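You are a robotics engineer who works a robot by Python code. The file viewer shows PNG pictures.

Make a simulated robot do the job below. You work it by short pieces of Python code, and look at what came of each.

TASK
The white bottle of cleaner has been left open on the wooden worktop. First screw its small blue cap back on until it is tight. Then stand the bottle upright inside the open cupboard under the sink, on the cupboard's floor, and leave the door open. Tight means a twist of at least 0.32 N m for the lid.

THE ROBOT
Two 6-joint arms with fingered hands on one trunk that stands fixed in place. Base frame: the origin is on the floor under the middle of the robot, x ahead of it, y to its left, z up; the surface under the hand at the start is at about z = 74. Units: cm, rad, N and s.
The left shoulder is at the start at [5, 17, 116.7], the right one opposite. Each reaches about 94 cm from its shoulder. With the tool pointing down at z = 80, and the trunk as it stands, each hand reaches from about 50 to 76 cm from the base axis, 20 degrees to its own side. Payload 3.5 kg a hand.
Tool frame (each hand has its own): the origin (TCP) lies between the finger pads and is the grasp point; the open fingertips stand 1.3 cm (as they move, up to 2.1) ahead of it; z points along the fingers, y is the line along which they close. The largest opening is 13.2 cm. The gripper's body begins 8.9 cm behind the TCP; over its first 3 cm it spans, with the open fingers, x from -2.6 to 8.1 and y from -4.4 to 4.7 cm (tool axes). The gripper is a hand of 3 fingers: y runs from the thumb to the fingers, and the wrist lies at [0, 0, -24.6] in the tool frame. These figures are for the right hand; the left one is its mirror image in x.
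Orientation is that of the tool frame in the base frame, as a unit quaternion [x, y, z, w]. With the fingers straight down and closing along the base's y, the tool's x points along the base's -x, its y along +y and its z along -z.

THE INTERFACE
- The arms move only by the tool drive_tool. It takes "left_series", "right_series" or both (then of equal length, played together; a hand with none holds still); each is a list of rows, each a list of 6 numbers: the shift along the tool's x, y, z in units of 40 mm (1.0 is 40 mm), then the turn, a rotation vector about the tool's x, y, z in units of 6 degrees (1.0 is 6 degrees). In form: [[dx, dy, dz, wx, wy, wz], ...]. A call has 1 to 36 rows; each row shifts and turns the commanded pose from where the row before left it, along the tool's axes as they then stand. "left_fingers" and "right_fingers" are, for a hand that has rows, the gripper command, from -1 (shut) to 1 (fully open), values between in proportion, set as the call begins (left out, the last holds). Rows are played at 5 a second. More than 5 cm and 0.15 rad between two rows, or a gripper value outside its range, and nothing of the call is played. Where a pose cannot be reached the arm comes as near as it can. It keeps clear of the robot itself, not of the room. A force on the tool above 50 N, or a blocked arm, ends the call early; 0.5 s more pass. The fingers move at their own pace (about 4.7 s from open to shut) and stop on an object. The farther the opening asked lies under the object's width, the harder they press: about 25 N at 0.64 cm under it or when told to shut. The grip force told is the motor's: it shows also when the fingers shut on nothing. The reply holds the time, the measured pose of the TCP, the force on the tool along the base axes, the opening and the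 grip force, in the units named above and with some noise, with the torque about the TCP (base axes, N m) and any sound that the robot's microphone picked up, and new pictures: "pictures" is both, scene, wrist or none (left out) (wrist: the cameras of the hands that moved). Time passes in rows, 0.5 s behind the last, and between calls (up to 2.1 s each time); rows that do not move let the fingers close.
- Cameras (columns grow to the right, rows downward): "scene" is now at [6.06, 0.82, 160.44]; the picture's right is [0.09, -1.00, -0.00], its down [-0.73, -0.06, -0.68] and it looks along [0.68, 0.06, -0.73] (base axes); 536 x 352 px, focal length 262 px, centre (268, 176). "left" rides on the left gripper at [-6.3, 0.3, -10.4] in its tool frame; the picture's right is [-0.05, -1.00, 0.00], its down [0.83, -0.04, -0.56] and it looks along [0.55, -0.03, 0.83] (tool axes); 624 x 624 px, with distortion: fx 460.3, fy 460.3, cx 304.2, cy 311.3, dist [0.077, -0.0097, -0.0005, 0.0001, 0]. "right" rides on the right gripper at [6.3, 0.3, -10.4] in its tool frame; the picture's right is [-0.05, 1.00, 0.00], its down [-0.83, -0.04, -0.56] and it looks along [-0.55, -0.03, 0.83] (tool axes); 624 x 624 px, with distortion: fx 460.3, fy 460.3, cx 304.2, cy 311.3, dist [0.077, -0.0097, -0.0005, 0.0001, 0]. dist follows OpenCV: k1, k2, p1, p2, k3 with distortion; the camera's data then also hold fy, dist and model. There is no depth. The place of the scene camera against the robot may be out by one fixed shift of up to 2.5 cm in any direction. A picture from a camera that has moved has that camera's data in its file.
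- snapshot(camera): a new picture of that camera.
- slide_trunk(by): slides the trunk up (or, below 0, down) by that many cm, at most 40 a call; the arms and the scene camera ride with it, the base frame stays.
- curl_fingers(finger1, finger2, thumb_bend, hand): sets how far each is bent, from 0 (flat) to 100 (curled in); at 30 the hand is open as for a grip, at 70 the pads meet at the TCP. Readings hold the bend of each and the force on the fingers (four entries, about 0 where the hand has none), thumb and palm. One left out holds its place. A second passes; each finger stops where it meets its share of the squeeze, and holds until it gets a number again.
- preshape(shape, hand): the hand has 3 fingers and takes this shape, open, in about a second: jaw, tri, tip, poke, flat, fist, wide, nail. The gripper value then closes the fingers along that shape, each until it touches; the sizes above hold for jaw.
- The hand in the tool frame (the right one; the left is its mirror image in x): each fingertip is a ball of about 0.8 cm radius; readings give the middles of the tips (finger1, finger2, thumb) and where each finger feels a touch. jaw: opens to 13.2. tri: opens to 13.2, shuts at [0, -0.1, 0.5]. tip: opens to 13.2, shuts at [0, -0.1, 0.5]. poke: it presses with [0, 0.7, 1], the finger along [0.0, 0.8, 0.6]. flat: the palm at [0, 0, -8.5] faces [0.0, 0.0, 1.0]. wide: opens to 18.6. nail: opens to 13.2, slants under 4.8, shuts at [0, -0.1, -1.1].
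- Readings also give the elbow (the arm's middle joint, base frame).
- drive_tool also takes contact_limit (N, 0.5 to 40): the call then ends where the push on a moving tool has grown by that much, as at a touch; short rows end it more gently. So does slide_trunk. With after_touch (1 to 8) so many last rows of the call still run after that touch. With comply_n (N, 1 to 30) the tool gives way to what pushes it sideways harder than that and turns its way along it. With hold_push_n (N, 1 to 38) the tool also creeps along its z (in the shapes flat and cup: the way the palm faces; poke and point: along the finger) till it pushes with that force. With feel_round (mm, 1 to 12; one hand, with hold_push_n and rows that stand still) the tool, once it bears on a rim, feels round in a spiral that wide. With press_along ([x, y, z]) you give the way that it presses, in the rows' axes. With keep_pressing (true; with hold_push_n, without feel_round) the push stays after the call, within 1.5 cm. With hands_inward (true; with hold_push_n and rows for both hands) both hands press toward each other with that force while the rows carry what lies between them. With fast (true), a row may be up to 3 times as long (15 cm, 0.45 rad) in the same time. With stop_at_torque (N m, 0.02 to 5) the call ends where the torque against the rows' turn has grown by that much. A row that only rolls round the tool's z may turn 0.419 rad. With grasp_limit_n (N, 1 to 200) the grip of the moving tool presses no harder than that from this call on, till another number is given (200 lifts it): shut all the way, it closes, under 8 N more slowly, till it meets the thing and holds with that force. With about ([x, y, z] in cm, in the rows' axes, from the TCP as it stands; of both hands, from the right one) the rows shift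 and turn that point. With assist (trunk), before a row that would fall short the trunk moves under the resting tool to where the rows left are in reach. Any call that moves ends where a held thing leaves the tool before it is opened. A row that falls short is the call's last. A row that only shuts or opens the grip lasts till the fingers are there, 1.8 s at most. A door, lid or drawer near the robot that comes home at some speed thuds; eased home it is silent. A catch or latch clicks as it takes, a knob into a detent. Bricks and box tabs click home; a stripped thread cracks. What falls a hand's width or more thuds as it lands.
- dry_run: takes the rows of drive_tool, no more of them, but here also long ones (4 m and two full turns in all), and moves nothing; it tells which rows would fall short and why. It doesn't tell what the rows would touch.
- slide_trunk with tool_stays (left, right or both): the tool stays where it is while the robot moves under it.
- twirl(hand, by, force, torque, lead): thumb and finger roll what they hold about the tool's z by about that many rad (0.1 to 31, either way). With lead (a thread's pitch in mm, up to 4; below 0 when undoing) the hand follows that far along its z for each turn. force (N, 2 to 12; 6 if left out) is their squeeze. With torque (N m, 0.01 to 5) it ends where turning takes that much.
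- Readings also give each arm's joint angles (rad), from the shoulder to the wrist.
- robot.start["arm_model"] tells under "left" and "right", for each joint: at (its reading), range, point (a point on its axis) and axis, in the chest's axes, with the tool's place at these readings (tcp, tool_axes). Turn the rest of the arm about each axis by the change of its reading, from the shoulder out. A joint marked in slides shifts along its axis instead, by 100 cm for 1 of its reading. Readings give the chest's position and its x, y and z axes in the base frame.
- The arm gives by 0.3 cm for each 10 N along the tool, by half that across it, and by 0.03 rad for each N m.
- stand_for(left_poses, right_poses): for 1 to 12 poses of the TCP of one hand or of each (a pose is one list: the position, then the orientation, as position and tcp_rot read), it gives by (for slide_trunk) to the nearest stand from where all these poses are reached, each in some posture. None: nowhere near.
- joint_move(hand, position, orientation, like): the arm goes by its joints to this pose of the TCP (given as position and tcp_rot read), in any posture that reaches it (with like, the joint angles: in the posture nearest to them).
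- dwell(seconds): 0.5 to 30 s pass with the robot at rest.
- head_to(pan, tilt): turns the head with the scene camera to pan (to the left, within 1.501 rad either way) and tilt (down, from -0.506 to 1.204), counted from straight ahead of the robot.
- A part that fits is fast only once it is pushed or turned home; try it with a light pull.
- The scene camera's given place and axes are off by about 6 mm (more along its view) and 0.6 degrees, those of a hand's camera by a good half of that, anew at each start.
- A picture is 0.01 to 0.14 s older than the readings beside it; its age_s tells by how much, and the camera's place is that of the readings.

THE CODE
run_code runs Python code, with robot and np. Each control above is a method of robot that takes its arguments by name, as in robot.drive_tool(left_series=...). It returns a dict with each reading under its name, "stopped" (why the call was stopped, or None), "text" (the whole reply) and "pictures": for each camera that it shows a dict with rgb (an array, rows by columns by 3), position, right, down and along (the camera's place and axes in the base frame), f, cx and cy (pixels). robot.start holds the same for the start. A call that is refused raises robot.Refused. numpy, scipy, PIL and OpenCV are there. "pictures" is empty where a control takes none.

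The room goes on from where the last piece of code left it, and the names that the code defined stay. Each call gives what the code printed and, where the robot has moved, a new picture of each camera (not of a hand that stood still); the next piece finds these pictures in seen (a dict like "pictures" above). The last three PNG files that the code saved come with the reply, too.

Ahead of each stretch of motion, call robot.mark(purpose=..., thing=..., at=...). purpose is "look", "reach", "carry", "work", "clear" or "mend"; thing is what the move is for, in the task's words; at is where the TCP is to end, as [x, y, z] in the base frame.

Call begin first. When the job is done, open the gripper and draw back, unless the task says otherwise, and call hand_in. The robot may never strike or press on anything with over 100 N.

Request:
begin()

```text
The code runs in /workdir/runs/start0.
t: 0.0
left_position: [65.81, 14.25, 117.43]
left_tcp_rot: [0.001, 1.0, 0.001, 0.0]
left_force: [0.0, 0.2, 0.1]
left_torque: [0.01, 0.02, 0.01]
left_grip_width: 13.18
left_grip_force: 0.1
left_shape: jaw
left_bend: [30.0, 30.0, 30.0]
left_finger forces: [0.0, 0.0, 0.0, 0.0, 0.1, 0.2]
left_fingertips: [[-1.23, 7.38, 0.46], [1.17, 7.41, 0.53], [0.03, -7.5, 0.45]]
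left_joint angles: [-0.045, 1.969, 0.0, 0.241, -0.002, -1.967, 1.614]
left_elbow: [56.68, 14.78, 138.51]
right_position: [54.65, -38.86, 117.5]
right_tcp_rot: [0.001, 1.0, 0.001, 0.001]
right_force: [0.2, -0.1, 0.6]
right_torque: [0.01, 0.03, -0.03]
right_grip_width: 13.17
right_grip_force: 0.0
right_shape: jaw
right_bend: [30.0, 30.0, 30.0]
right_finger forces: [0.0, 0.0, 0.0, 0.1, 0.0, 0.0]
right_fingertips: [[1.29, 7.45, 0.48], [-1.21, 7.39, 0.54], [0.04, -7.56, 0.39]]
right_joint angles: [0.414, 2.012, 0.0, 0.178, 0.0, -2.011, -1.984]
right_elbow: [46.5, -34.8, 138.0]
trunk travel left (down, up): [-65.2, 5.8]
chest position: [0.0, 0.04, 116.52]
chest axes: [[1.0, -0.0002, -0.0002], [0.0002, 1.0, 0.0003], [0.0002, -0.0003, 1.0]]
head pan, tilt: [0.087, 0.822]
at 0 s; pictures: scene, right, left
```

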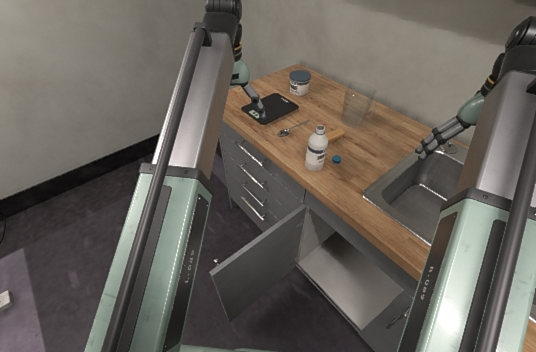

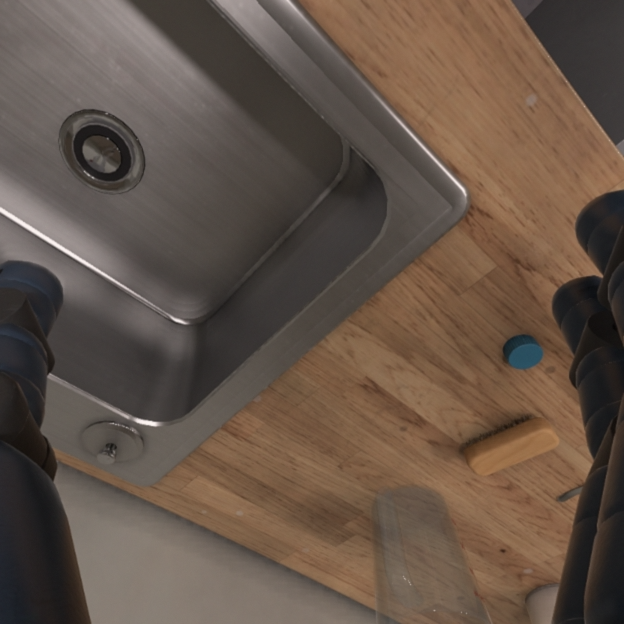

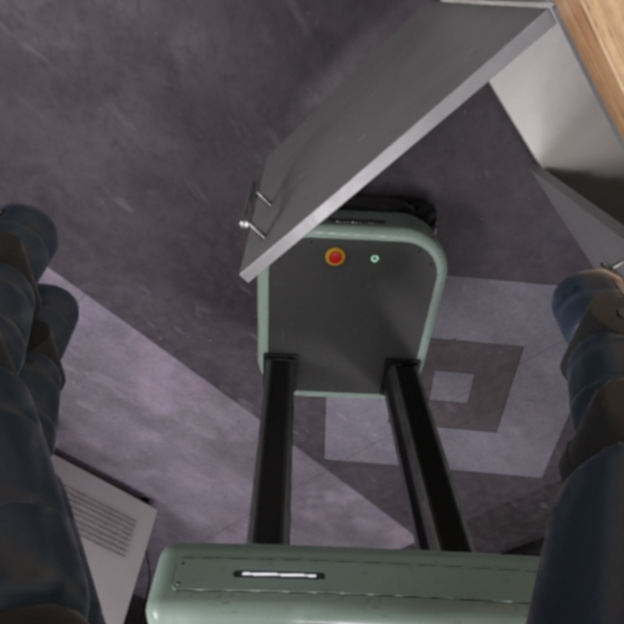

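```python
import cv2, json
from PIL import Image
S=robot.start
print(S.keys())
for k,v in S['pictures'].items():
    print(k,{a:(b if a!='rgb' else b.shape) for a,b in v.items()})
print(json.dumps(S['arm_model'],default=str))
im=S['pictures']['scene']['rgb']
Image.fromarray(im).resize((1608,1056),Image.BICUBIC).save('s.png')
Image.fromarray(im[100:200,270:380]).resize((1100,1000),Image.BICUBIC).save('s2.png')
print([m for m in dir(robot) if not m.startswith('_')])
```

```text
dict_keys(['stopped', 'text', 't', 'left_position', 'left_tcp_rot', 'left_force', 'left_torque', 'left_grip_width', 'left_grip_force', 'left_shape', 'left_bend', 'left_finger forces', 'left_fingertips', 'left_joint angles', 'left_elbow', 'right_position', 'right_tcp_rot', 'right_force', 'right_torque', 'right_grip_width', 'right_grip_force', 'right_shape', 'right_bend', 'right_finger forces', 'right_fingertips', 'right_joint angles', 'right_elbow', 'trunk travel left (down, up)', 'chest position', 'chest axes', 'head pan, tilt', 'pictures', 'arm_model'])
scene {'position': array([  6.06,   0.82, 160.44]), 'right': array([ 8.640e-02, -9.963e-01, -3.000e-04]), 'down': array([-0.7296, -0.0631, -0.681 ]), 'along': array([ 0.6784,  0.0591, -0.7323]), 'f': 262.2, 'cx': 268.0, 'cy': 176.0, 'age_s': 0.119, 'rgb': (352, 536, 3)}
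right {'position': array([ 48.26, -38.47, 127.87]), 'right': array([5.260e-02, 9.986e-01, 9.000e-04]), 'down': array([ 0.8297, -0.0442,  0.5566]), 'along': array([ 0.5558, -0.0285, -0.8308]), 'f': 460.3, 'cx': 304.2, 'cy': 311.3, 'fy': 460.3, 'dist': array([ 0.077 , -0.0097, -0.0005,  0.0001,  0.    ]), 'model': 'radial', 'age_s': 0.127, 'rgb': (624, 624, 3)}
left {'position': array([ 72.21,  14.53, 128.06]), 'right': array([ 0.0525, -0.9986, -0.0017]), 'down': array([-0.8321, -0.0446,  0.5527]), 'along': array([-0.552 , -0.0276, -0.8333]), 'f': 460.3, 'cx': 304.2, 'cy': 311.3, 'fy': 460.3, 'dist': array([ 0.077 , -0.0097, -0.0005,  0.0001,  0.    ]), 'model': 'radial', 'age_s': 0.124, 'rgb': (624, 624, 3)}
{"left": {"at": [-0.04485, 1.96925, 0.00017, 0.24033, -0.00227, -1.96734, 1.61495], "range": [[-1.8675, 1.8675], [0.66323, 2.40855], [0.0, 0.0], [0.0, 0.27925], [-2.86234, 2.86234], [-2.00713, 2.00713], [-3.00197, 3.00197]], "point": [[4.97, 17.03, -12.93], [4.97, 17.03, 0.07], [32.59, 15.8, 11.72], [56.56, 14.72, 21.83], [56.56, 14.72, 21.83], [65.77, 14.31, 25.71], [65.78, 14.32, 19.21]], "axis": [[-0.0002, 0.0003, 1.0], [-0.0448, -0.999, 0.0003], [0.0, 0.0, 0.0], [0.9206, -0.0412, 0.3883], [-0.9206, 0.0412, -0.3883], [-0.044, -0.999, -0.0018], [-0.0023, -0.0017, 1.0]], "slides": [false, false, false, true, false, false, false], "tcp": [65.82, 14.35, 1.07], "tool_axes": [[-1.0, -0.0002, -0.0023], [-0.0002, 1.0, 0.0017], [0.0023, 0.0017, -1.0]]}, "right": {"at": [0.41347, 2.01219, 0.0, 0.17855, -0.00017, -2.0101, -1.98444], "range": [[-1.8675, 1.8675], [0.66323, 2.40855], [0.0, 0.0], [0.0, 0.27925], [-2.86234, 2.86234], [-2.00713, 2.00713], [-3.00197, 3.00197]], "point": [[4.97, -16.97, -12.92], [4.97, -16.97, 0.08], [29.81, -27.86, 12.9], [46.25, -35.08, 21.39], [46.25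, -35.08, 21.39], [54.53, -38.71, 25.67], [54.54, -38.72, 19.17]], "axis": [[0.0002, -0.0003, -1.0], [-0.4018, -0.9157, 0.0002], [0.0, 0.0, 0.0], [0.8278, -0.3632, 0.4275], [0.8278, -0.3632, 0.4275], [-0.4019, -0.9157, 0.0003], [0.0021, -0.0013, -1.0]], "slides": [false, false, false, true, false, false, false], "tcp": [54.58, -38.74, 1.03], "tool_axes": [[-1.0, 0.0, -0.0021], [0.0, 1.0, -0.0013], [0.0021, -0.0013, -1.0]]}}
['Refused', 'start']
at 0 s; pictures: s.png, s2.png
```

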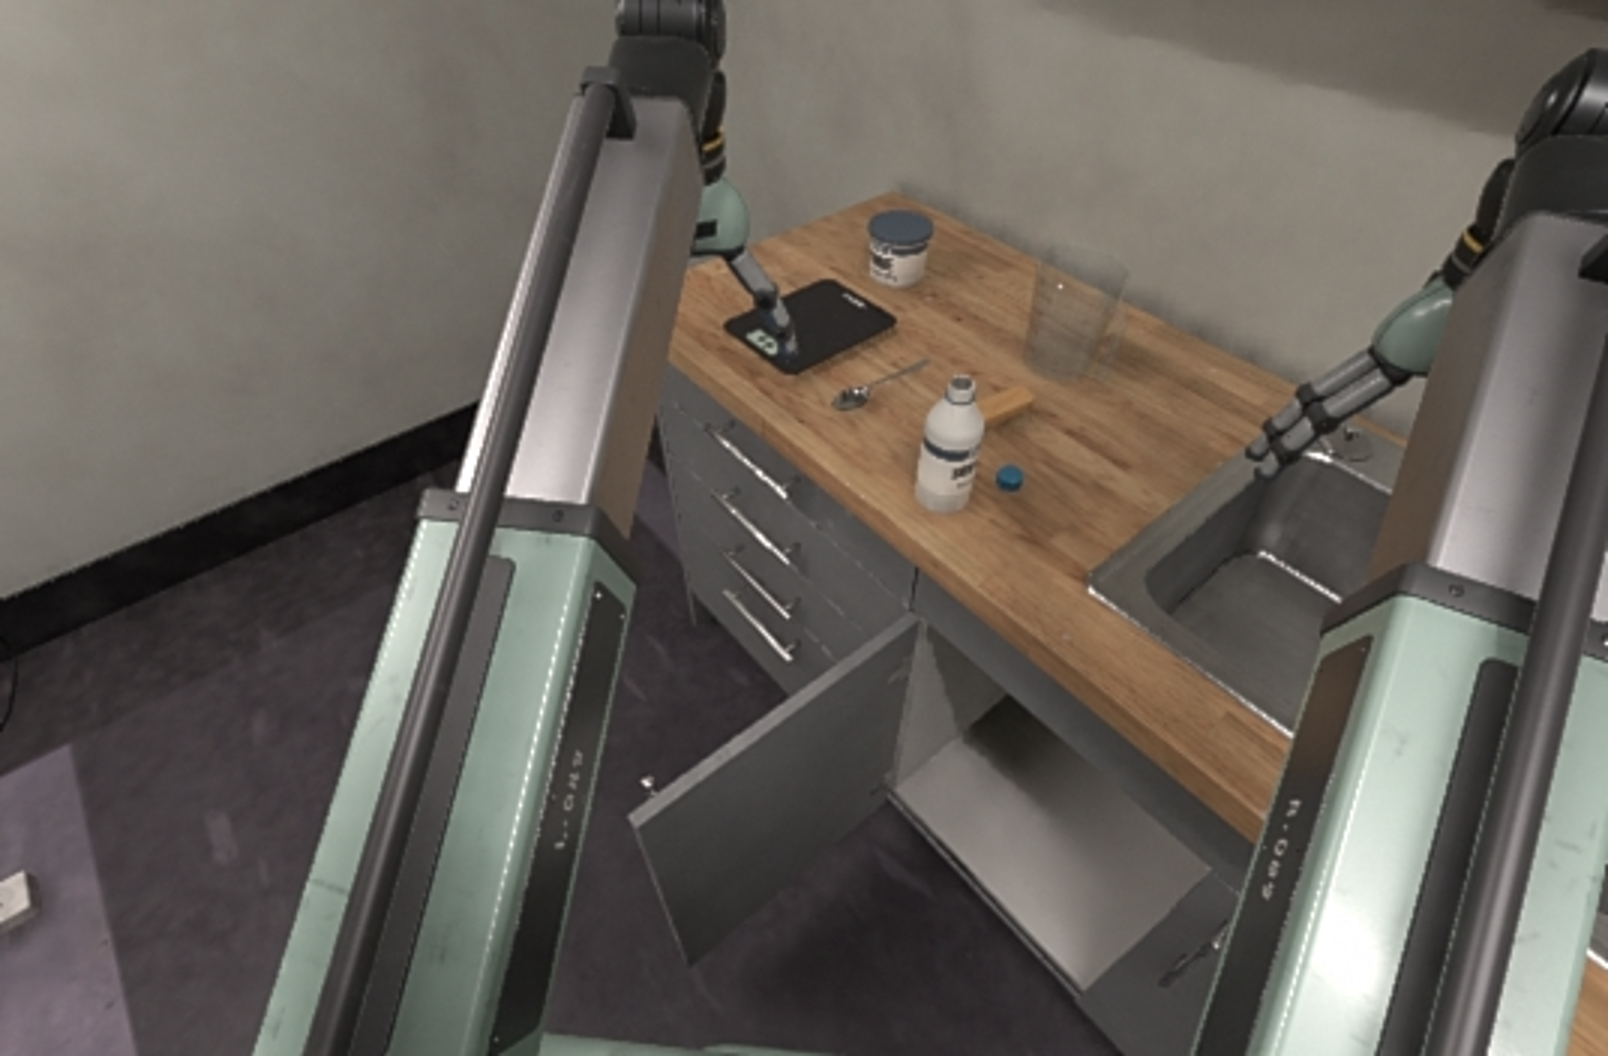

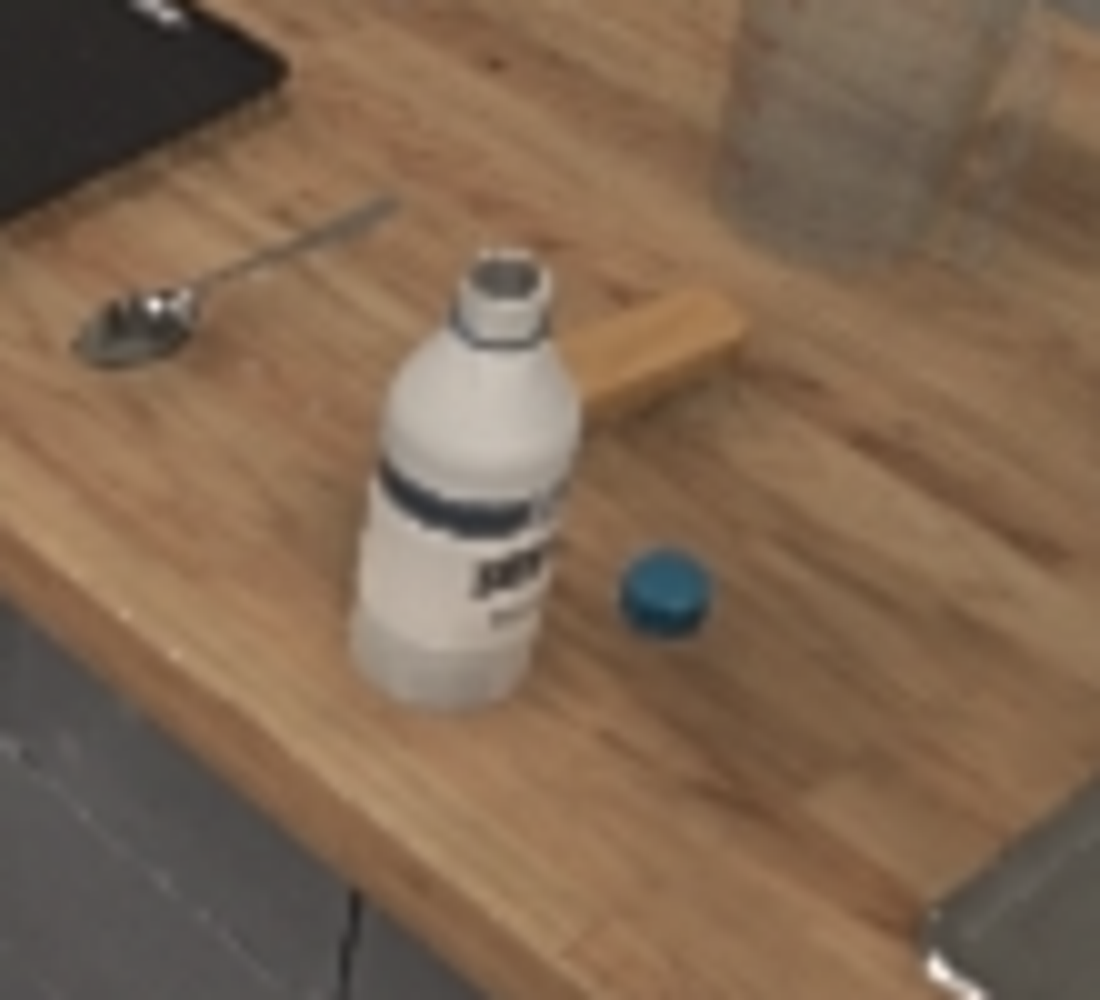

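```python
from scipy.spatial.transform import Rotation as Rot
np.set_printoptions(precision=2,suppress=True)
def ray(c,u,v):
    if 'dist' in c:
        K=np.array([[c['f'],0,c['cx']],[0,c.get('fy',c['f']),c['cy']],[0,0,1.]])
        x,y=cv2.undistortPoints(np.array([[[u,v]]],float),K,np.array(c['dist'],float))[0,0]
    else: x,y=(u-c['cx'])/c['f'],(v-c['cy'])/c['f']
    d=x*np.array(c['right'])+y*np.array(c['down'])+np.array(c['along'])
    return np.array(c['position'],float),d/np.linalg.norm(d)
def onz(c,u,v,z):
    o,d=ray(c,u,v); return o+d*(z-o[2])/d[2]
def proj(c,P):
    P=np.atleast_2d(np.array(P,float))-c['position']
    x,y,z=P@np.array(c['right']),P@np.array(c['down']),P@np.array(c['along'])
    x,y=x/z,y/z
    if 'dist' in c:
        k1,k2,p1,p2,k3=c['dist']; r2=x*x+y*y; g=1+k1*r2+k2*r2*r2+k3*r2**3
        x,y=x*g+2*p1*x*y+p2*(r2+2*x*x),y*g+p1*(r2+2*y*y)+2*p2*x*y
    return np.c_[c['f']*x+c['cx'],c['f']*y+c['cy']]
def tri(*obs):
    A=np.zeros((3,3));b=np.zeros(3);rs=[ray(*o) for o in obs]
    for o,d in rs:
        M=np.eye(3)-np.outer(d,d);A+=M;b+=M@o
    p=np.linalg.solve(A,b)
    return p,[round(float(np.linalg.norm(np.cross(p-o,d))),2) for o,d in rs]
def crop(c,x0,y0,x1,y1,name,s=None,grid=10,marks=None,gain=1):
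    im=c['rgb'][y0:y1,x0:x1]
    if gain!=1: im=(255*(im/255.)**(1/gain)).astype(np.uint8)
    s=s or max(1,int(1100/max(x1-x0,y1-y0)))
    im=cv2.resize(np.ascontiguousarray(im),None,fx=s,fy=s,interpolation=cv2.INTER_CUBIC)
    if grid:
        for x in range(-(-x0//grid)*grid,x1,grid):
            X=int((x-x0+.5)*s);cv2.line(im,(X,0),(X,10),(255,255,0),1);cv2.putText(im,str(x),(X-12,22),0,.4,(255,255,0),1)
            for y in range(-(-y0//grid)*grid,y1,grid): cv2.circle(im,(X,int((y-y0+.5)*s)),1,(255,255,0),-1)
        for y in range(-(-y0//grid)*grid,y1,grid):
            Y=int((y-y0+.5)*s);cv2.line(im,(0,Y),(10,Y),(255,255,0),1);cv2.putText(im,str(y),(12,Y+4),0,.4,(255,255,0),1)
    if marks is not None:
        for u,v in marks: cv2.circle(im,(int((u-x0+.5)*s),int((v-y0+.5)*s)),1,(255,0,0),-1)
    Image.fromarray(im).save(name)
P0=S['pictures'];sc,rc,lc=P0['scene'],P0['right'],P0['left']
print('cap',tri((sc,336.1,157.7),(rc,524,354)))
print('sink corner',tri((sc,362.5,194.5),(rc,468,198)))
print('door top tip',tri((sc,210,272.5),(lc,240,274)))
print('door top hinge',tri((sc,306,205),(lc,553,12)))
print('door bottom tip',tri((sc,230,321),(lc,268,156)))
crop(sc,195,170,435,352,'a.png',gain=1.5,s=6)
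crop(lc,400,0,624,300,'b.png',gain=1.5,s=4,grid=20)
crop(sc,295,115,350,180,'c.png',grid=5)
```

```text
cap (array([ 78.77, -18.42,  93.  ]), [0.91, 0.91])
sink corner (array([ 62.54, -25.87,  92.53]), [0.68, 0.68])
door top tip (array([40.97, 22.72, 72.75]), [0.94, 0.94])
door top hinge (array([71.78, -9.21, 73.55]), [0.12, 0.12])
door bottom tip (array([40.87, 22.48, 13.75]), [0.65, 0.65])
at 0 s; pictures: a.png, b.png, c.png
```

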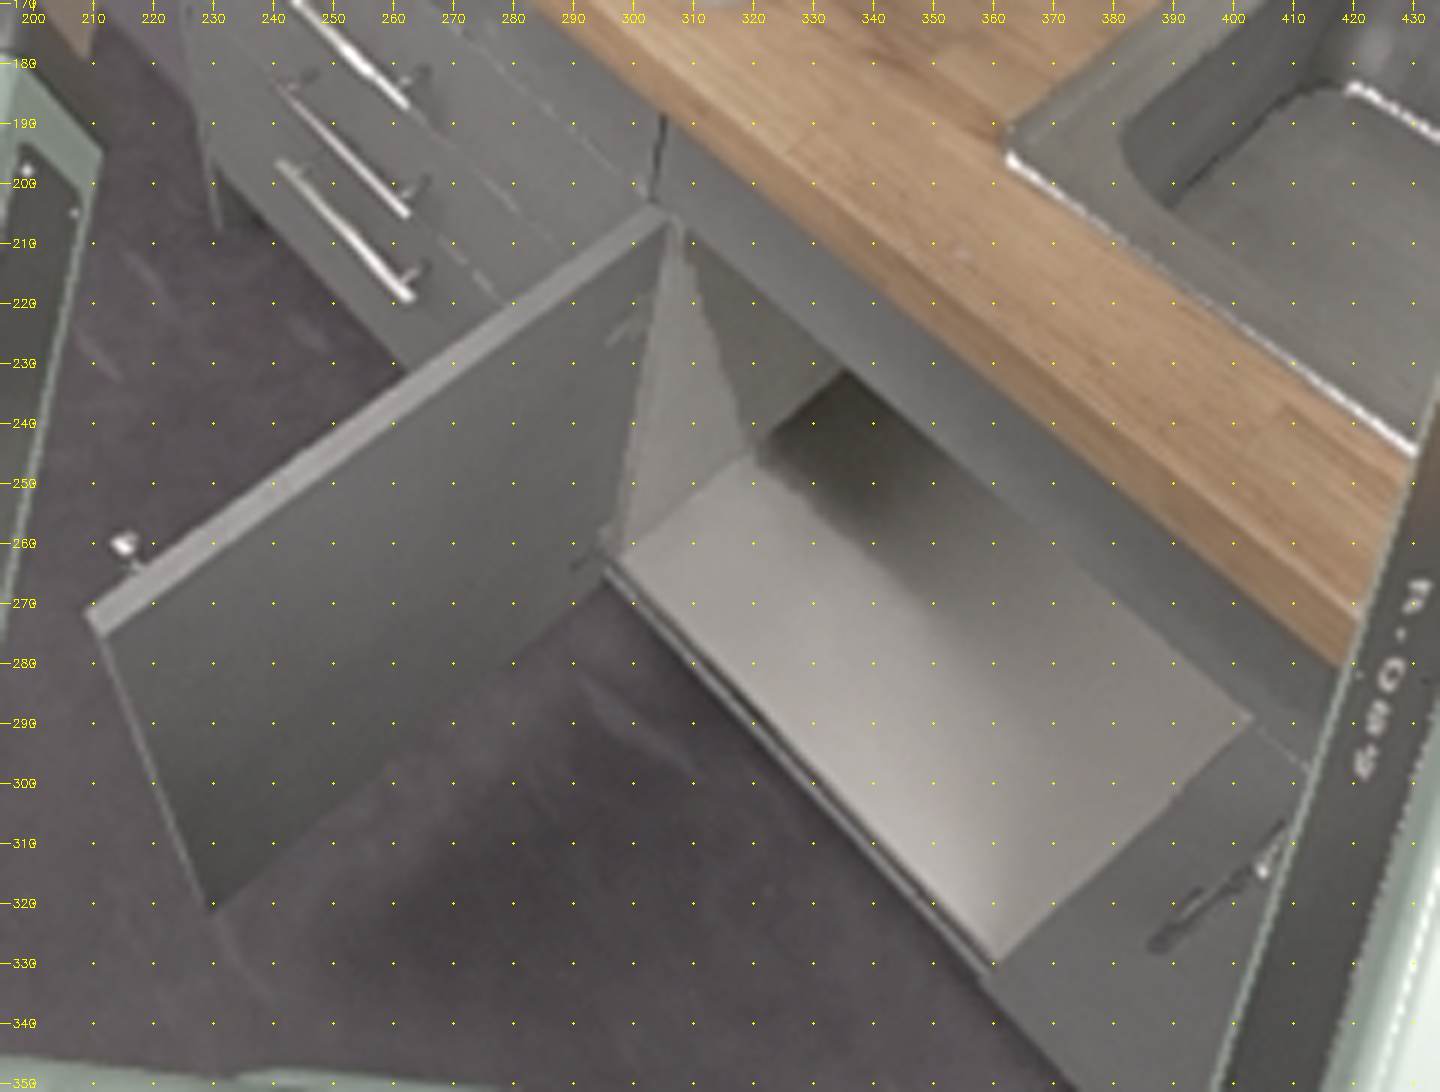

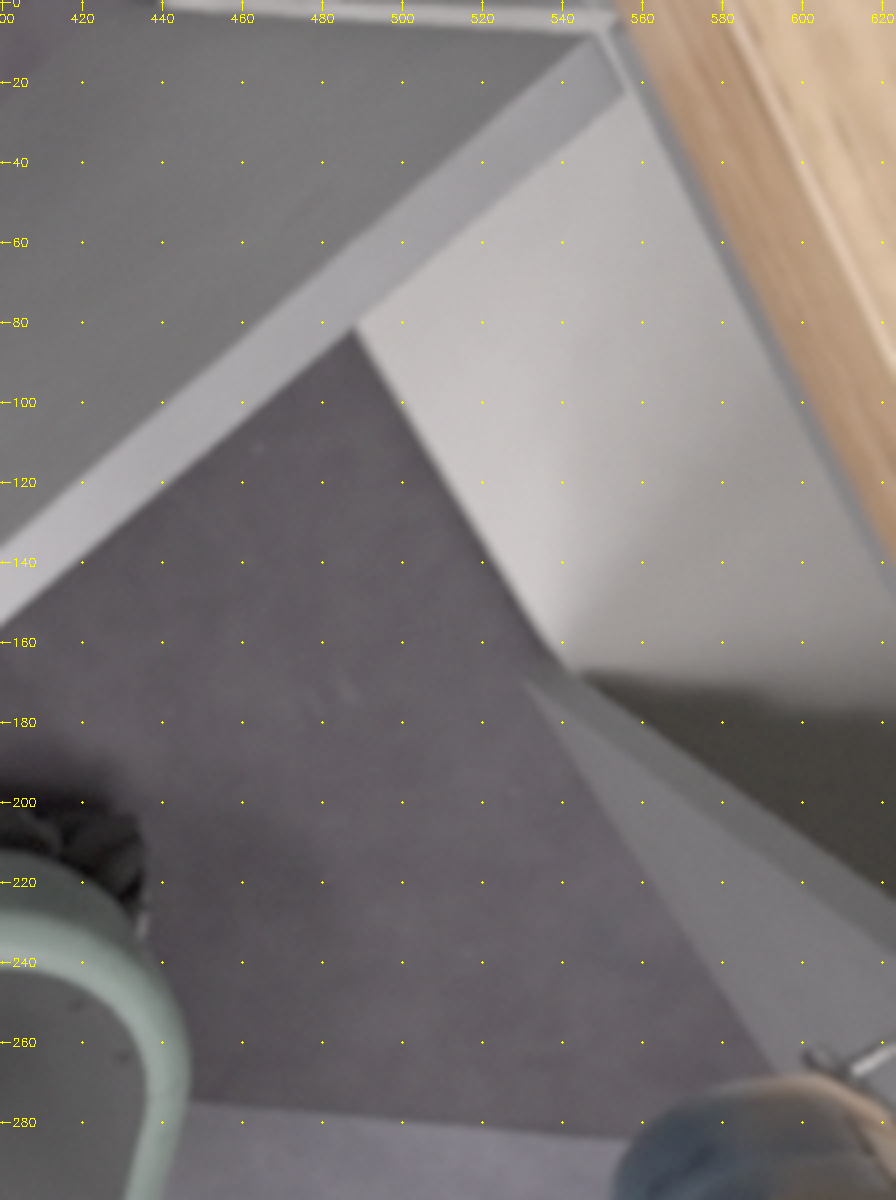

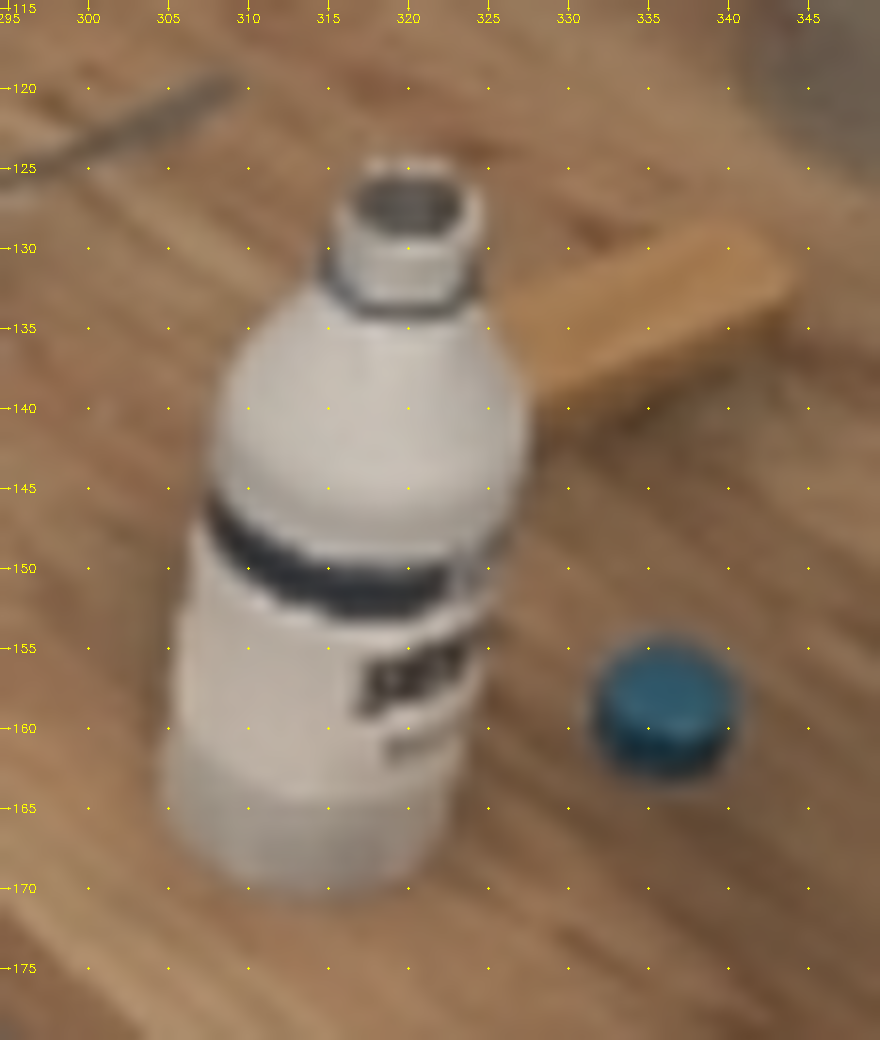

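```python
def pose(r,h): return np.array(r[h+'_position'],float),Rot.from_quat(r[h+'_tcp_rot'])
def tips(r,h):
    p,R=pose(r,h);return p+R.apply(np.array(r[h+'_fingertips']))
def avgshot(cam,n=4):
    cs=[robot.snapshot(camera=cam)['pictures'][cam] for i in range(n)]
    c=dict(cs[0]);c['rgb']=np.mean([x['rgb'] for x in cs],0).round().astype(np.uint8)
    for k in('position','right','down','along'): c[k]=np.mean([x[k] for x in cs],0)
    return c
sc=avgshot('scene');rc=avgshot('right');lc=avgshot('left')
print(sc['position'],sc['along'],rc['position'],lc['position'])
T=np.r_[tips(S,'left'),tips(S,'right')]
m=proj(sc,T);print(m)
crop(sc,235,80,295,130,'a.png',marks=m,grid=5,gain=1.5)
crop(sc,400,115,470,170,'b.png',marks=m,grid=5,gain=1.5)
crop(rc,440,300,624,520,'c.png',grid=10)
```

```text
[  6.06   0.82 160.44] [ 0.68  0.06 -0.73] [ 48.26 -38.47 127.87] [ 72.21  14.53 128.06]
[[213.58 118.86]
 [211.53 124.08]
 [265.34 124.32]
 [421.17 163.62]
 [418.16 156.62]
 [485.26 163.66]]
at 0 s; pictures: a.png, b.png, c.png
```

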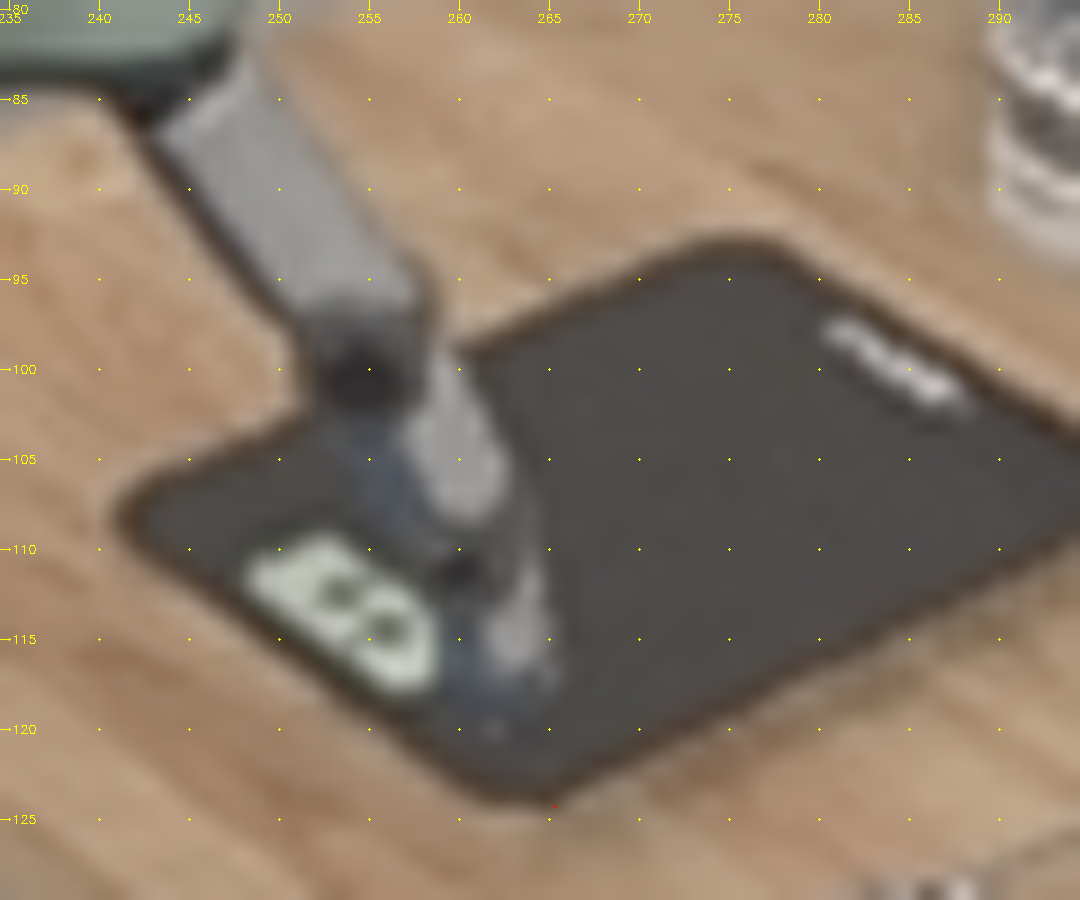

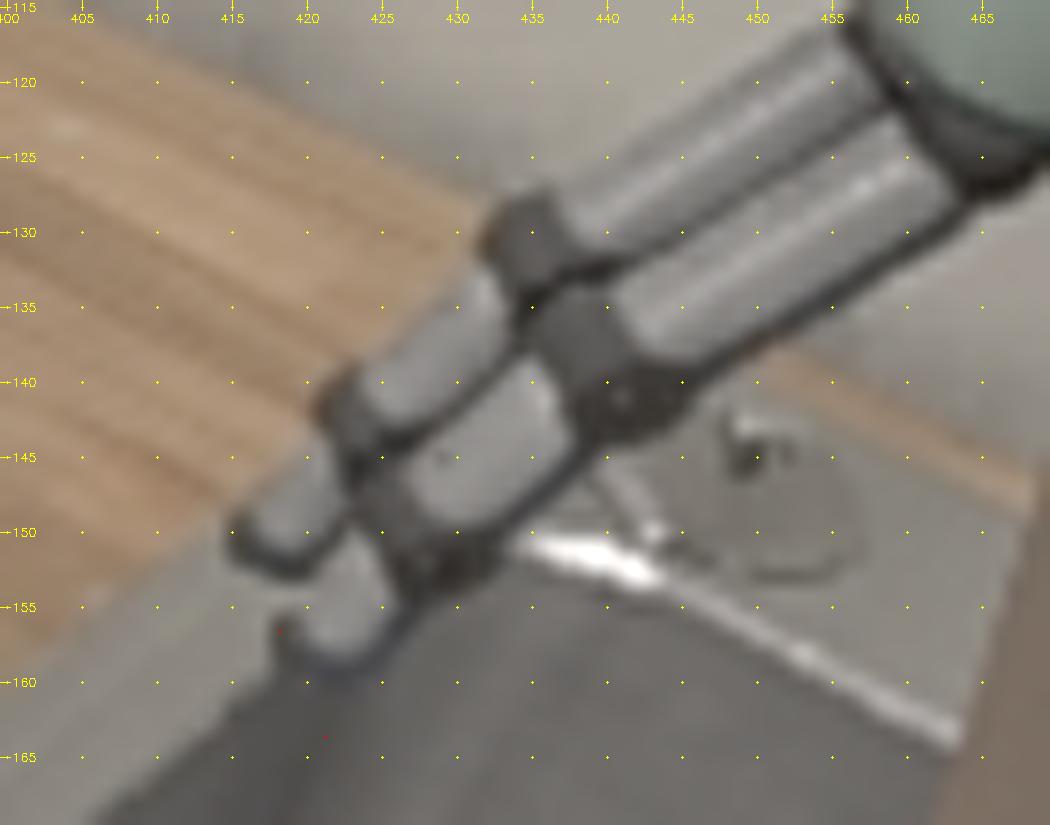

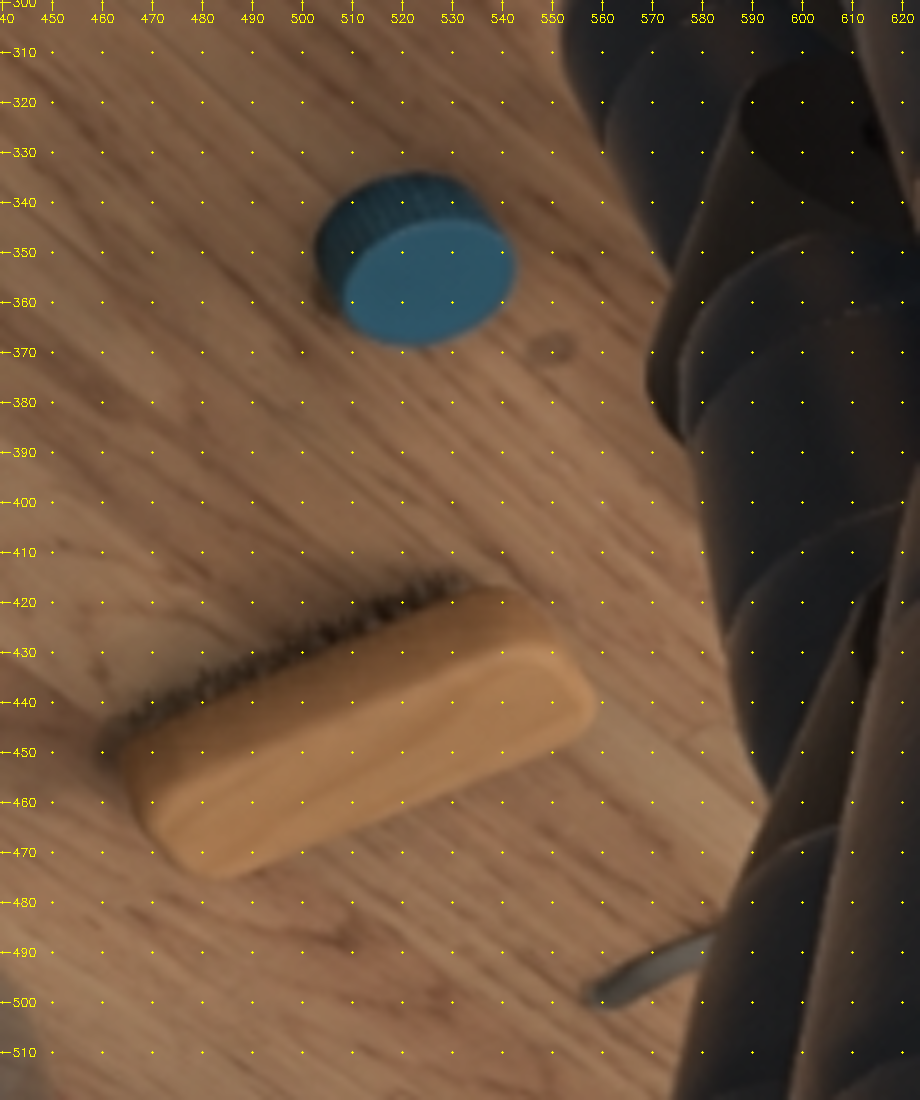

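```python
from scipy.optimize import least_squares
def adj(c,dp,dr):
    c=dict(c);R=Rot.from_rotvec(dr);c['position']=np.array(c['position'])+dp
    for k in('right','down','along'): c[k]=R.apply(np.array(c[k]))
    return c
known=[(T[3],(421.8,156.3)),(T[4],(418.5,149.3)),(T[2],(262,118))]
pairs={'cap':[(0,336.2,157.7),(1,525.5,355.8)],'spoon':[(0,309,120),(1,558,499)],'drop':[(0,354.7,211.7),(1,531,101)],
'sinkc':[(0,362.3,194.5),(1,468,198)],'dtip':[(0,208.7,271.5),(2,239,274)],'dh':[(0,306.3,206.3),(2,555.5,22)],'dbot':[(0,229,320.5),(2,268,156)],'rb':[(0,360.5,330),(2,542,167.5)]}
names=list(pairs);cams0=[sc,rc,lc]
X0=np.array([tri(*[(cams0[i],u,v) for i,u,v in pairs[n]])[0] for n in names])
def res(x):
    cs=[adj(cams0[i],x[6*i:6*i+3],x[6*i+3:6*i+6]) for i in range(3)]
    X=x[18:].reshape(-1,3);r=[]
    for P,uv in known: r+=list((proj(cs[0],P)[0]-uv)/.7)
    for n,P in zip(names,X):
        for i,u,v in pairs[n]: r+=list((proj(cs[i],P)[0]-(u,v))/(.7 if i==0 else 1.2))
    r+=list(x[0:3]/1.5)+list(x[3:6]/.007)+list(x[6:9]/.25)+list(x[9:12]/.004)+list(x[12:15]/.25)+list(x[15:18]/.004)
    r+=[(X[4,2]-X[5,2])/.2]
    return r
o=least_squares(res,np.r_[np.zeros(18),X0.ravel()])
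print(o.cost,o.x[:18].round(3).tolist())
for n,P in zip(names,o.x[18:].reshape(-1,3)):print(n,P)
sdp,sdr=o.x[:3],o.x[3:6]
scA=adj(sc,sdp,sdr)
ZT=o.x[18:].reshape(-1,3)[2,2]
b=onz(scA,313.6,164.3,ZT);print('bottle base',b, 'width',np.linalg.norm(onz(scA,304.3,164.3,ZT)-onz(scA,323,164.3,ZT)))
for z in (106,107,108,109,110,111,112): print(z,onz(scA,320,127.4,z))
print('edge',onz(scA,300,177,ZT),onz(scA,421,271,ZT),onz(scA,224,115,ZT))
for z in(13,15,17):print('floor',onz(scA,298,262.5,z),onz(scA,360.5,330,z),onz(scA,335.5,231,z))
print('top right of opening',onz(scA,403.5,289,72))
print('brush',onz(rc,475,468,ZT+3),onz(rc,550,435,ZT+3),'spoon',onz(scA,283,133,ZT),'jug',onz(scA,352,121,ZT),'scale',[onz(scA,*p,ZT+2) for p in[(241,108),(263,124),(298,107)]])
```

```text
5.50874996123122 [0.006, -0.778, -2.499, -0.002, -0.003, -0.001, -0.007, -0.02, 0.016, -0.0, -0.0, 0.0, -0.064, 0.179, -0.054, 0.004, 0.001, -0.003]
cap [ 77.89 -18.77  92.97]
spoon [102.35  -9.58  91.72]
drop [ 55.49 -22.65  91.42]
sinkc [ 62.26 -26.01  91.68]
dtip [40.75 22.59 72.12]
dh [ 70.81 -10.05  72.09]
dbot [40.86 22.44 13.71]
rb [ 41.67 -41.73  16.82]
bottle base [ 75.33 -10.72  91.42] width 6.787045106330701
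106 [ 77.77 -11.02 106.  ]
107 [ 76.39 -10.81 107.  ]
108 [ 75.01 -10.59 108.  ]
109 [ 73.63 -10.38 109.  ]
110 [ 72.25 -10.17 110.  ]
111 [ 70.87  -9.95 111.  ]
112 [ 69.49  -9.74 112.  ]
edge [68.58 -5.82 91.42] [ 37.9  -37.24  91.42] [103.31  27.9   91.42]
floor [ 74.43 -11.78  13.  ] [ 42.45 -42.5   13.  ] [ 97.43 -35.27  13.  ]
floor [ 73.49 -11.61  15.  ] [ 41.95 -41.91  15.  ] [ 96.17 -34.78  15.  ]
floor [ 72.55 -11.45  17.  ] [ 41.45 -41.33  17.  ] [ 94.91 -34.29  17.  ]
top right of opening [ 40.63 -40.7   72.  ]
brush [ 92.52 -21.82  94.42] [ 87.41 -15.    94.42] spoon [92.71  1.2  91.42] jug [103.75 -28.15  91.42] scale [array([106.43,  20.62,  93.42]), array([95.39,  9.69, 93.42]), array([109.5 ,  -4.63,  93.42])]
at 0 s; pictures: none, as the robot has not moved
```

```python
from scipy.spatial.transform import Slerp
from scipy.interpolate import PchipInterpolator
D=np.pi/180
RD=Rot.from_quat([0,1,0,0])
def ori(az,tilt,roll=0):  # tilt 0: straight down, 90: level along az
    return Rot.from_euler('z',az*D)*Rot.from_euler('y',-tilt*D)*RD*Rot.from_euler('z',roll*D)
def rows_from(ps,Rs):
    out=[]
    for i in range(1,len(ps)):
        out.append(list(Rs[i-1].inv().apply(ps[i]-ps[i-1])/4)+list((Rs[i-1].inv()*Rs[i]).as_rotvec()/(6*D)))
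    return [[float(x) for x in r] for r in out]
def path(start,wps,n=None,v=2.5,w=0.09,ease=True):
    P=np.array([start[0]]+[np.array(x[0],float) for x in wps]);Rs=Rot.concatenate([start[1]]+[x[1] for x in wps])
    c=[max(np.linalg.norm(P[i+1]-P[i])/v,(Rs[i].inv()*Rs[i+1]).magnitude()/w,1e-3) for i in range(len(wps))]
    s=np.r_[0,np.cumsum(c)]
    n=n or int(np.ceil(s[-1]))+1
    u=np.linspace(0,1,n+1)
    if ease: u=0.45*u+0.55*(3*u*u-2*u**3)
    u=np.clip(u*s[-1],0,s[-1])
    return PchipInterpolator(s,P)(u),Slerp(s,Rs)(u)
def rows(start,wps,**k): return rows_from(*path(start,wps,**k))
def armq(h,p,R,zs=116.6):
    w=np.array(p)-R.apply([0,0,24.63])-np.array([4.97,17 if h=='left' else -17,zs])
    L=np.linalg.norm(w);az=np.arctan2(w[1],w[0]);el=np.arcsin(w[2]/L)
    A=Rot.from_euler('z',az)*Rot.from_euler('y',-el);z=A.inv().apply(R.apply([0,0,1]))
    return np.array([az/D,el/D,L,np.arccos(z[0])/D,np.arctan2(z[1],z[2])/D])
def show(r,hs=('left','right')):
    print('t',r['t'],'stopped',r['stopped'],'chest',r['chest position'])
    for l in r['text'].split('\n'):
        if not(l.startswith(('left_','right_','t:','chest','trunk travel','head pan'))) or l.startswith(tuple(h+'_' for h in hs)): print(l)
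B=np.array([75.2,-10.6]);C=np.array([77.9,-18.8])
dv=lambda az:np.array([np.cos(az*D),np.sin(az*D),0])
Lpre=(np.r_[B,102]-10*dv(-22),ori(-22,90))
Rpre=(np.r_[C,93]+[-3.5,-5,16],ori(10,11))
lw=[((65.6,3,108.5),ori(-13,48)),Lpre]
ps,Rs=path(pose(S,'left'),lw,n=18)
for p,R in zip(ps,Rs):print(p,armq('left',p,R))
lr=rows_from(ps,Rs);rr=rows(pose(S,'right'),[Rpre],n=18)
print(robot.dry_run(left_series=lr,right_series=rr)['text'])
for t in (7,9,11):
    R=ori(10,t);print(t,armq('right',np.r_[C,92.9],R),robot.dry_run(right_series=rows(pose(S,'right'),[Rpre,(np.r_[C,92.9],R)]))['text'])
print(robot.dry_run(right_series=rows(pose(S,'right'),[((71,-9.3,111),ori(10,0))]))['text'])
print('base front',[onz(lc,350,225,z) for z in(20,30)],[onz(lc,445,270,z) for z in(20,30)],[onz(lc,258,290,z) for z in(20,30)],[onz(lc,340,395,z) for z in(20,30)])
```

```text
[ 65.81  14.25 117.43] [ -2.63  22.69  66.01 112.69 179.88]
[ 65.78  13.63 116.89] [  -3.15   22.62   64.74  109.95 -179.93]
[ 65.75  12.81 116.2 ] [  -3.83   22.45   63.06  106.29 -179.71]
[ 65.72  11.83 115.37] [  -4.66   22.14   61.03  101.78 -179.5 ]
[ 65.68  10.71 114.44] [  -5.64   21.6    58.71   96.43 -179.33]
[ 65.65   9.47 113.43] [  -6.76   20.75   56.17   90.26 -179.22]
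[ 65.63   8.13 112.37] [  -8.     19.5    53.5    83.29 -179.2 ]
[ 65.62   6.72 111.27] [  -9.34   17.76   50.79   75.53 -179.27]
[ 65.6    5.25 110.16] [ -10.76   15.46   48.19   67.   -179.46]
[ 65.6    3.76 109.05] [ -12.24   12.53   45.8    57.76 -179.78]
[ 65.6    2.27 107.98] [ -13.57    9.     43.76   47.88 -179.73]
[ 65.62   0.8  106.95] [ -14.76    4.92   42.18   37.52 -179.18]
[ 65.65  -0.62 105.97] [ -15.93    0.5    41.15   27.01 -178.52]
[ 65.7   -1.98 105.07] [ -17.06   -3.98   40.68   16.75 -177.34]
[ 65.75  -3.24 104.24] [ -18.11   -8.25   40.73    7.14 -173.44]
[ 65.8   -4.38 103.52] [-19.05 -12.07  41.17   1.8  -28.03]
[ 65.85  -5.38 102.89] [-19.85 -15.28  41.86   9.1   -5.65]
[ 65.89  -6.22 102.38] [-20.5  -17.83  42.64  15.15  -3.63]
[ 65.93  -6.85 102.  ] [-20.99 -19.68  43.36  19.7   -2.99]
left hand would fall short: row 12, 13, 14, 15, 16, 17, 18 (row 12: joint 3 at its end (1 is at the shoulder); short by 1.7 cm and 0.105 rad; another posture of the arm reaches the last pose; with assist the robot looks for a place from which the rows are in reach)
left fingertips at the last pose, as now bent (base frame): [[69.3, -0.1, 103.4], [69.3, -0.1, 101.0], [63.6, -13.9, 102.2]]
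right fingertips at the last pose, as now bent (base frame): [[72.0, -16.6, 108.3], [74.3, -16.2, 108.7], [75.7, -31.1, 108.7]]
7 [ -1.9    0.61  70.02  83.76 178.55] every row is in reach
right fingertips at the last pose, as now bent (base frame): [[75.4, -11.7, 92.3], [77.7, -11.2, 92.6], [79.2, -26.1, 92.5]]
9 [ -2.05   0.52  69.18  81.72 178.11] every row is in reach
right fingertips at the last pose, as now bent (base frame): [[75.4, -11.6, 92.2], [77.8, -11.2, 92.6], [79.2, -26.1, 92.5]]
11 [ -2.19   0.4   68.35  79.65 177.65] every row is in reach
right fingertips at the last pose, as now bent (base frame): [[75.4, -11.6, 92.2], [77.8, -11.2, 92.6], [79.2, -26.1, 92.6]]
every row is in reach
right fingertips at the last pose, as now bent (base frame): [[68.4, -2.1, 110.5], [70.8, -1.7, 110.5], [72.2, -16.6, 110.6]]
base front [array([27.06,  0.89, 20.  ]), array([31.24,  2.15, 30.  ])] [array([ 15.67, -25.45,  20.  ]), array([ 20.9 , -21.75,  30.  ])] [array([ 6.92, 23.92, 20.  ]), array([12.96, 23.05, 30.  ])] [array([-30.78,  -2.14,  20.  ]), array([-21.25,  -0.6 ,  30.  ])]
at 0 s; pictures: scene
```

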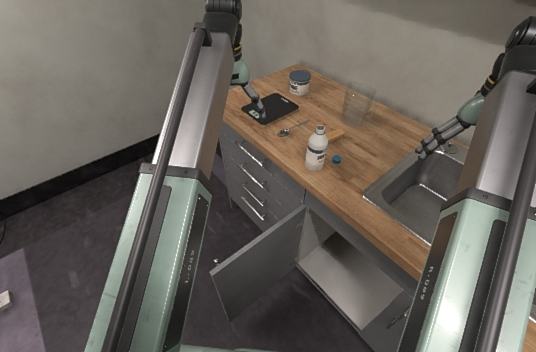

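```python
Lpre=(np.r_[B,104]-9*dv(-21.5),ori(-21.5,90))
Rpre=(np.array([74.5,-25.5,107]),ori(10,9))
ps,Rs=path(pose(S,'left'),[((69.3,3,110),ori(-12.3,48)),Lpre],n=18)
print(np.array([armq('left',p,R) for p,R in zip(ps,Rs)])[:,2:])
lr=rows_from(ps,Rs);rr=rows(pose(S,'right'),[Rpre],n=18)
d=robot.dry_run(left_series=lr,right_series=rr);print(d['text'])
if 'every row' in d['text']:
    robot.mark(purpose='reach',thing='white bottle of cleaner (left hand) and its blue cap (right hand)',at=[float(x) for x in Lpre[0]])
    r=robot.drive_tool(left_series=lr,right_series=rr,left_fingers=0.7,right_fingers=-0.17,pictures='none');show(r)
```

```text
[[  66.01  112.69  179.88]
 [  65.15  109.89 -179.95]
 [  63.97  106.18 -179.75]
 [  62.49  101.61 -179.56]
 [  60.73   96.22 -179.4 ]
 [  58.73   90.06 -179.29]
 [  56.53   83.15 -179.26]
 [  54.2    75.52 -179.31]
 [  51.86   67.23 -179.47]
 [  49.6    58.35 -179.76]
 [  47.54   48.93 -179.65]
 [  45.77   39.11 -179.05]
 [  44.41   29.15 -178.43]
 [  43.49   19.35 -177.63]
 [  43.     10.04 -175.99]
 [  42.88    1.58 -159.82]
 [  43.03    5.97   -3.59]
 [  43.34   12.1    -1.01]
 [  43.69   16.76   -0.28]]
every row is in reach
left fingertips at the last pose, as now bent (base frame): [[70.1, -0.5, 105.4], [70.1, -0.5, 103.0], [64.6, -14.4, 104.2]]
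right fingertips at the last pose, as now bent (base frame): [[72.0, -18.3, 106.4], [74.4, -17.9, 106.7], [75.8, -32.8, 106.7]]
t 5.1 stopped None chest [0.0, 0.04, 116.52]
left_position: [66.93, -7.13, 104.26]
left_tcp_rot: [0.131, 0.695, -0.13, 0.694]
left_force: [-0.3, 0.4, 0.6]
left_torque: [0.0, -0.02, 0.0]
left_grip_width: 11.16
left_grip_force: 0.1
left_shape: jaw
left_bend: [36.0, 36.0, 36.0]
left_finger forces: [0.0, 0.0, 0.1, 0.0, 0.1, 0.0]
left_fingertips: [[-1.16, 6.43, 0.5], [1.18, 6.4, 0.53], [-0.01, -6.55, 0.37]]
left_joint angles: [-0.374, 1.285, 0.0, 0.016, 0.01, 0.286, 1.56]
left_elbow: [35.07, 5.32, 107.0]
right_position: [74.51, -25.43, 106.98]
right_tcp_rot: [-0.087, 0.993, 0.006, 0.077]
right_force: [-0.4, 0.6, -0.6]
right_torque: [0.01, -0.02, 0.01]
right_grip_width: 5.45
right_grip_force: 0.1
right_shape: jaw
right_bend: [54.0, 54.0, 54.0]
right_finger forces: [0.0, 0.0, 0.1, 0.0, 0.0, 0.0]
right_fingertips: [[1.15, 3.49, 0.48], [-1.24, 3.44, 0.47], [-0.05, -3.57, 0.38]]
right_joint angles: [0.136, 1.791, 0.0, 0.258, 0.047, -1.641, -1.874]
right_elbow: [60.97, -24.61, 129.26]
left joints allow a turn about the tool's z of: [4.538, -1.396]
right joints allow a turn about the tool's z of: [4.887, -1.047]
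at 5 s; pictures: scene, right, left
```

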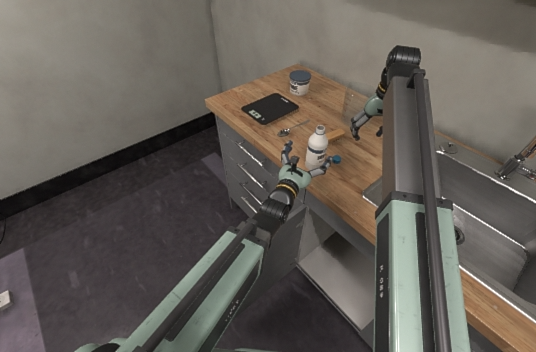

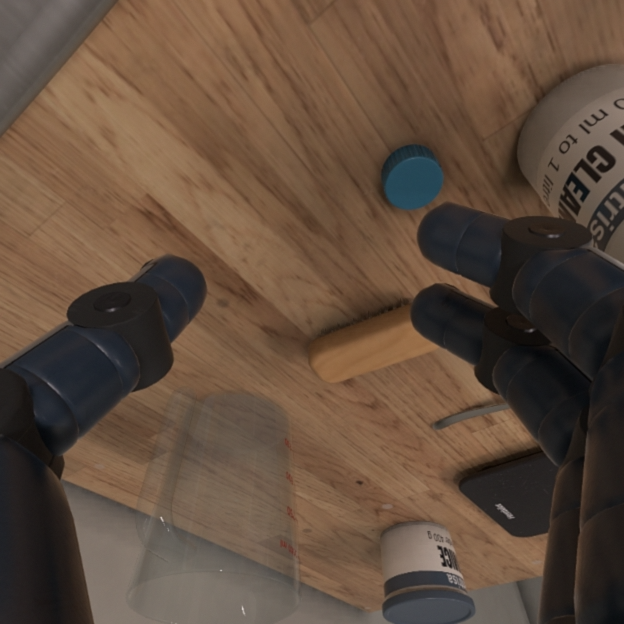

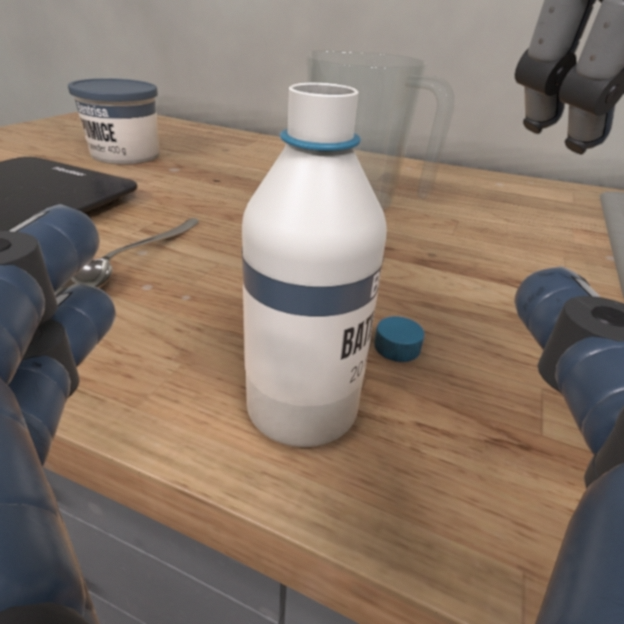

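```python
r1=r
l1=avgshot('left');rc1=avgshot('right');s1=avgshot('scene')
crop(l1,265,70,385,170,'a.png',grid=10)
crop(l1,230,290,440,460,'b.png',grid=10)
crop(rc1,370,50,624,260,'c.png',grid=10,gain=1.4)
```

```text
at 5 s; pictures: a.png, b.png, c.png
```

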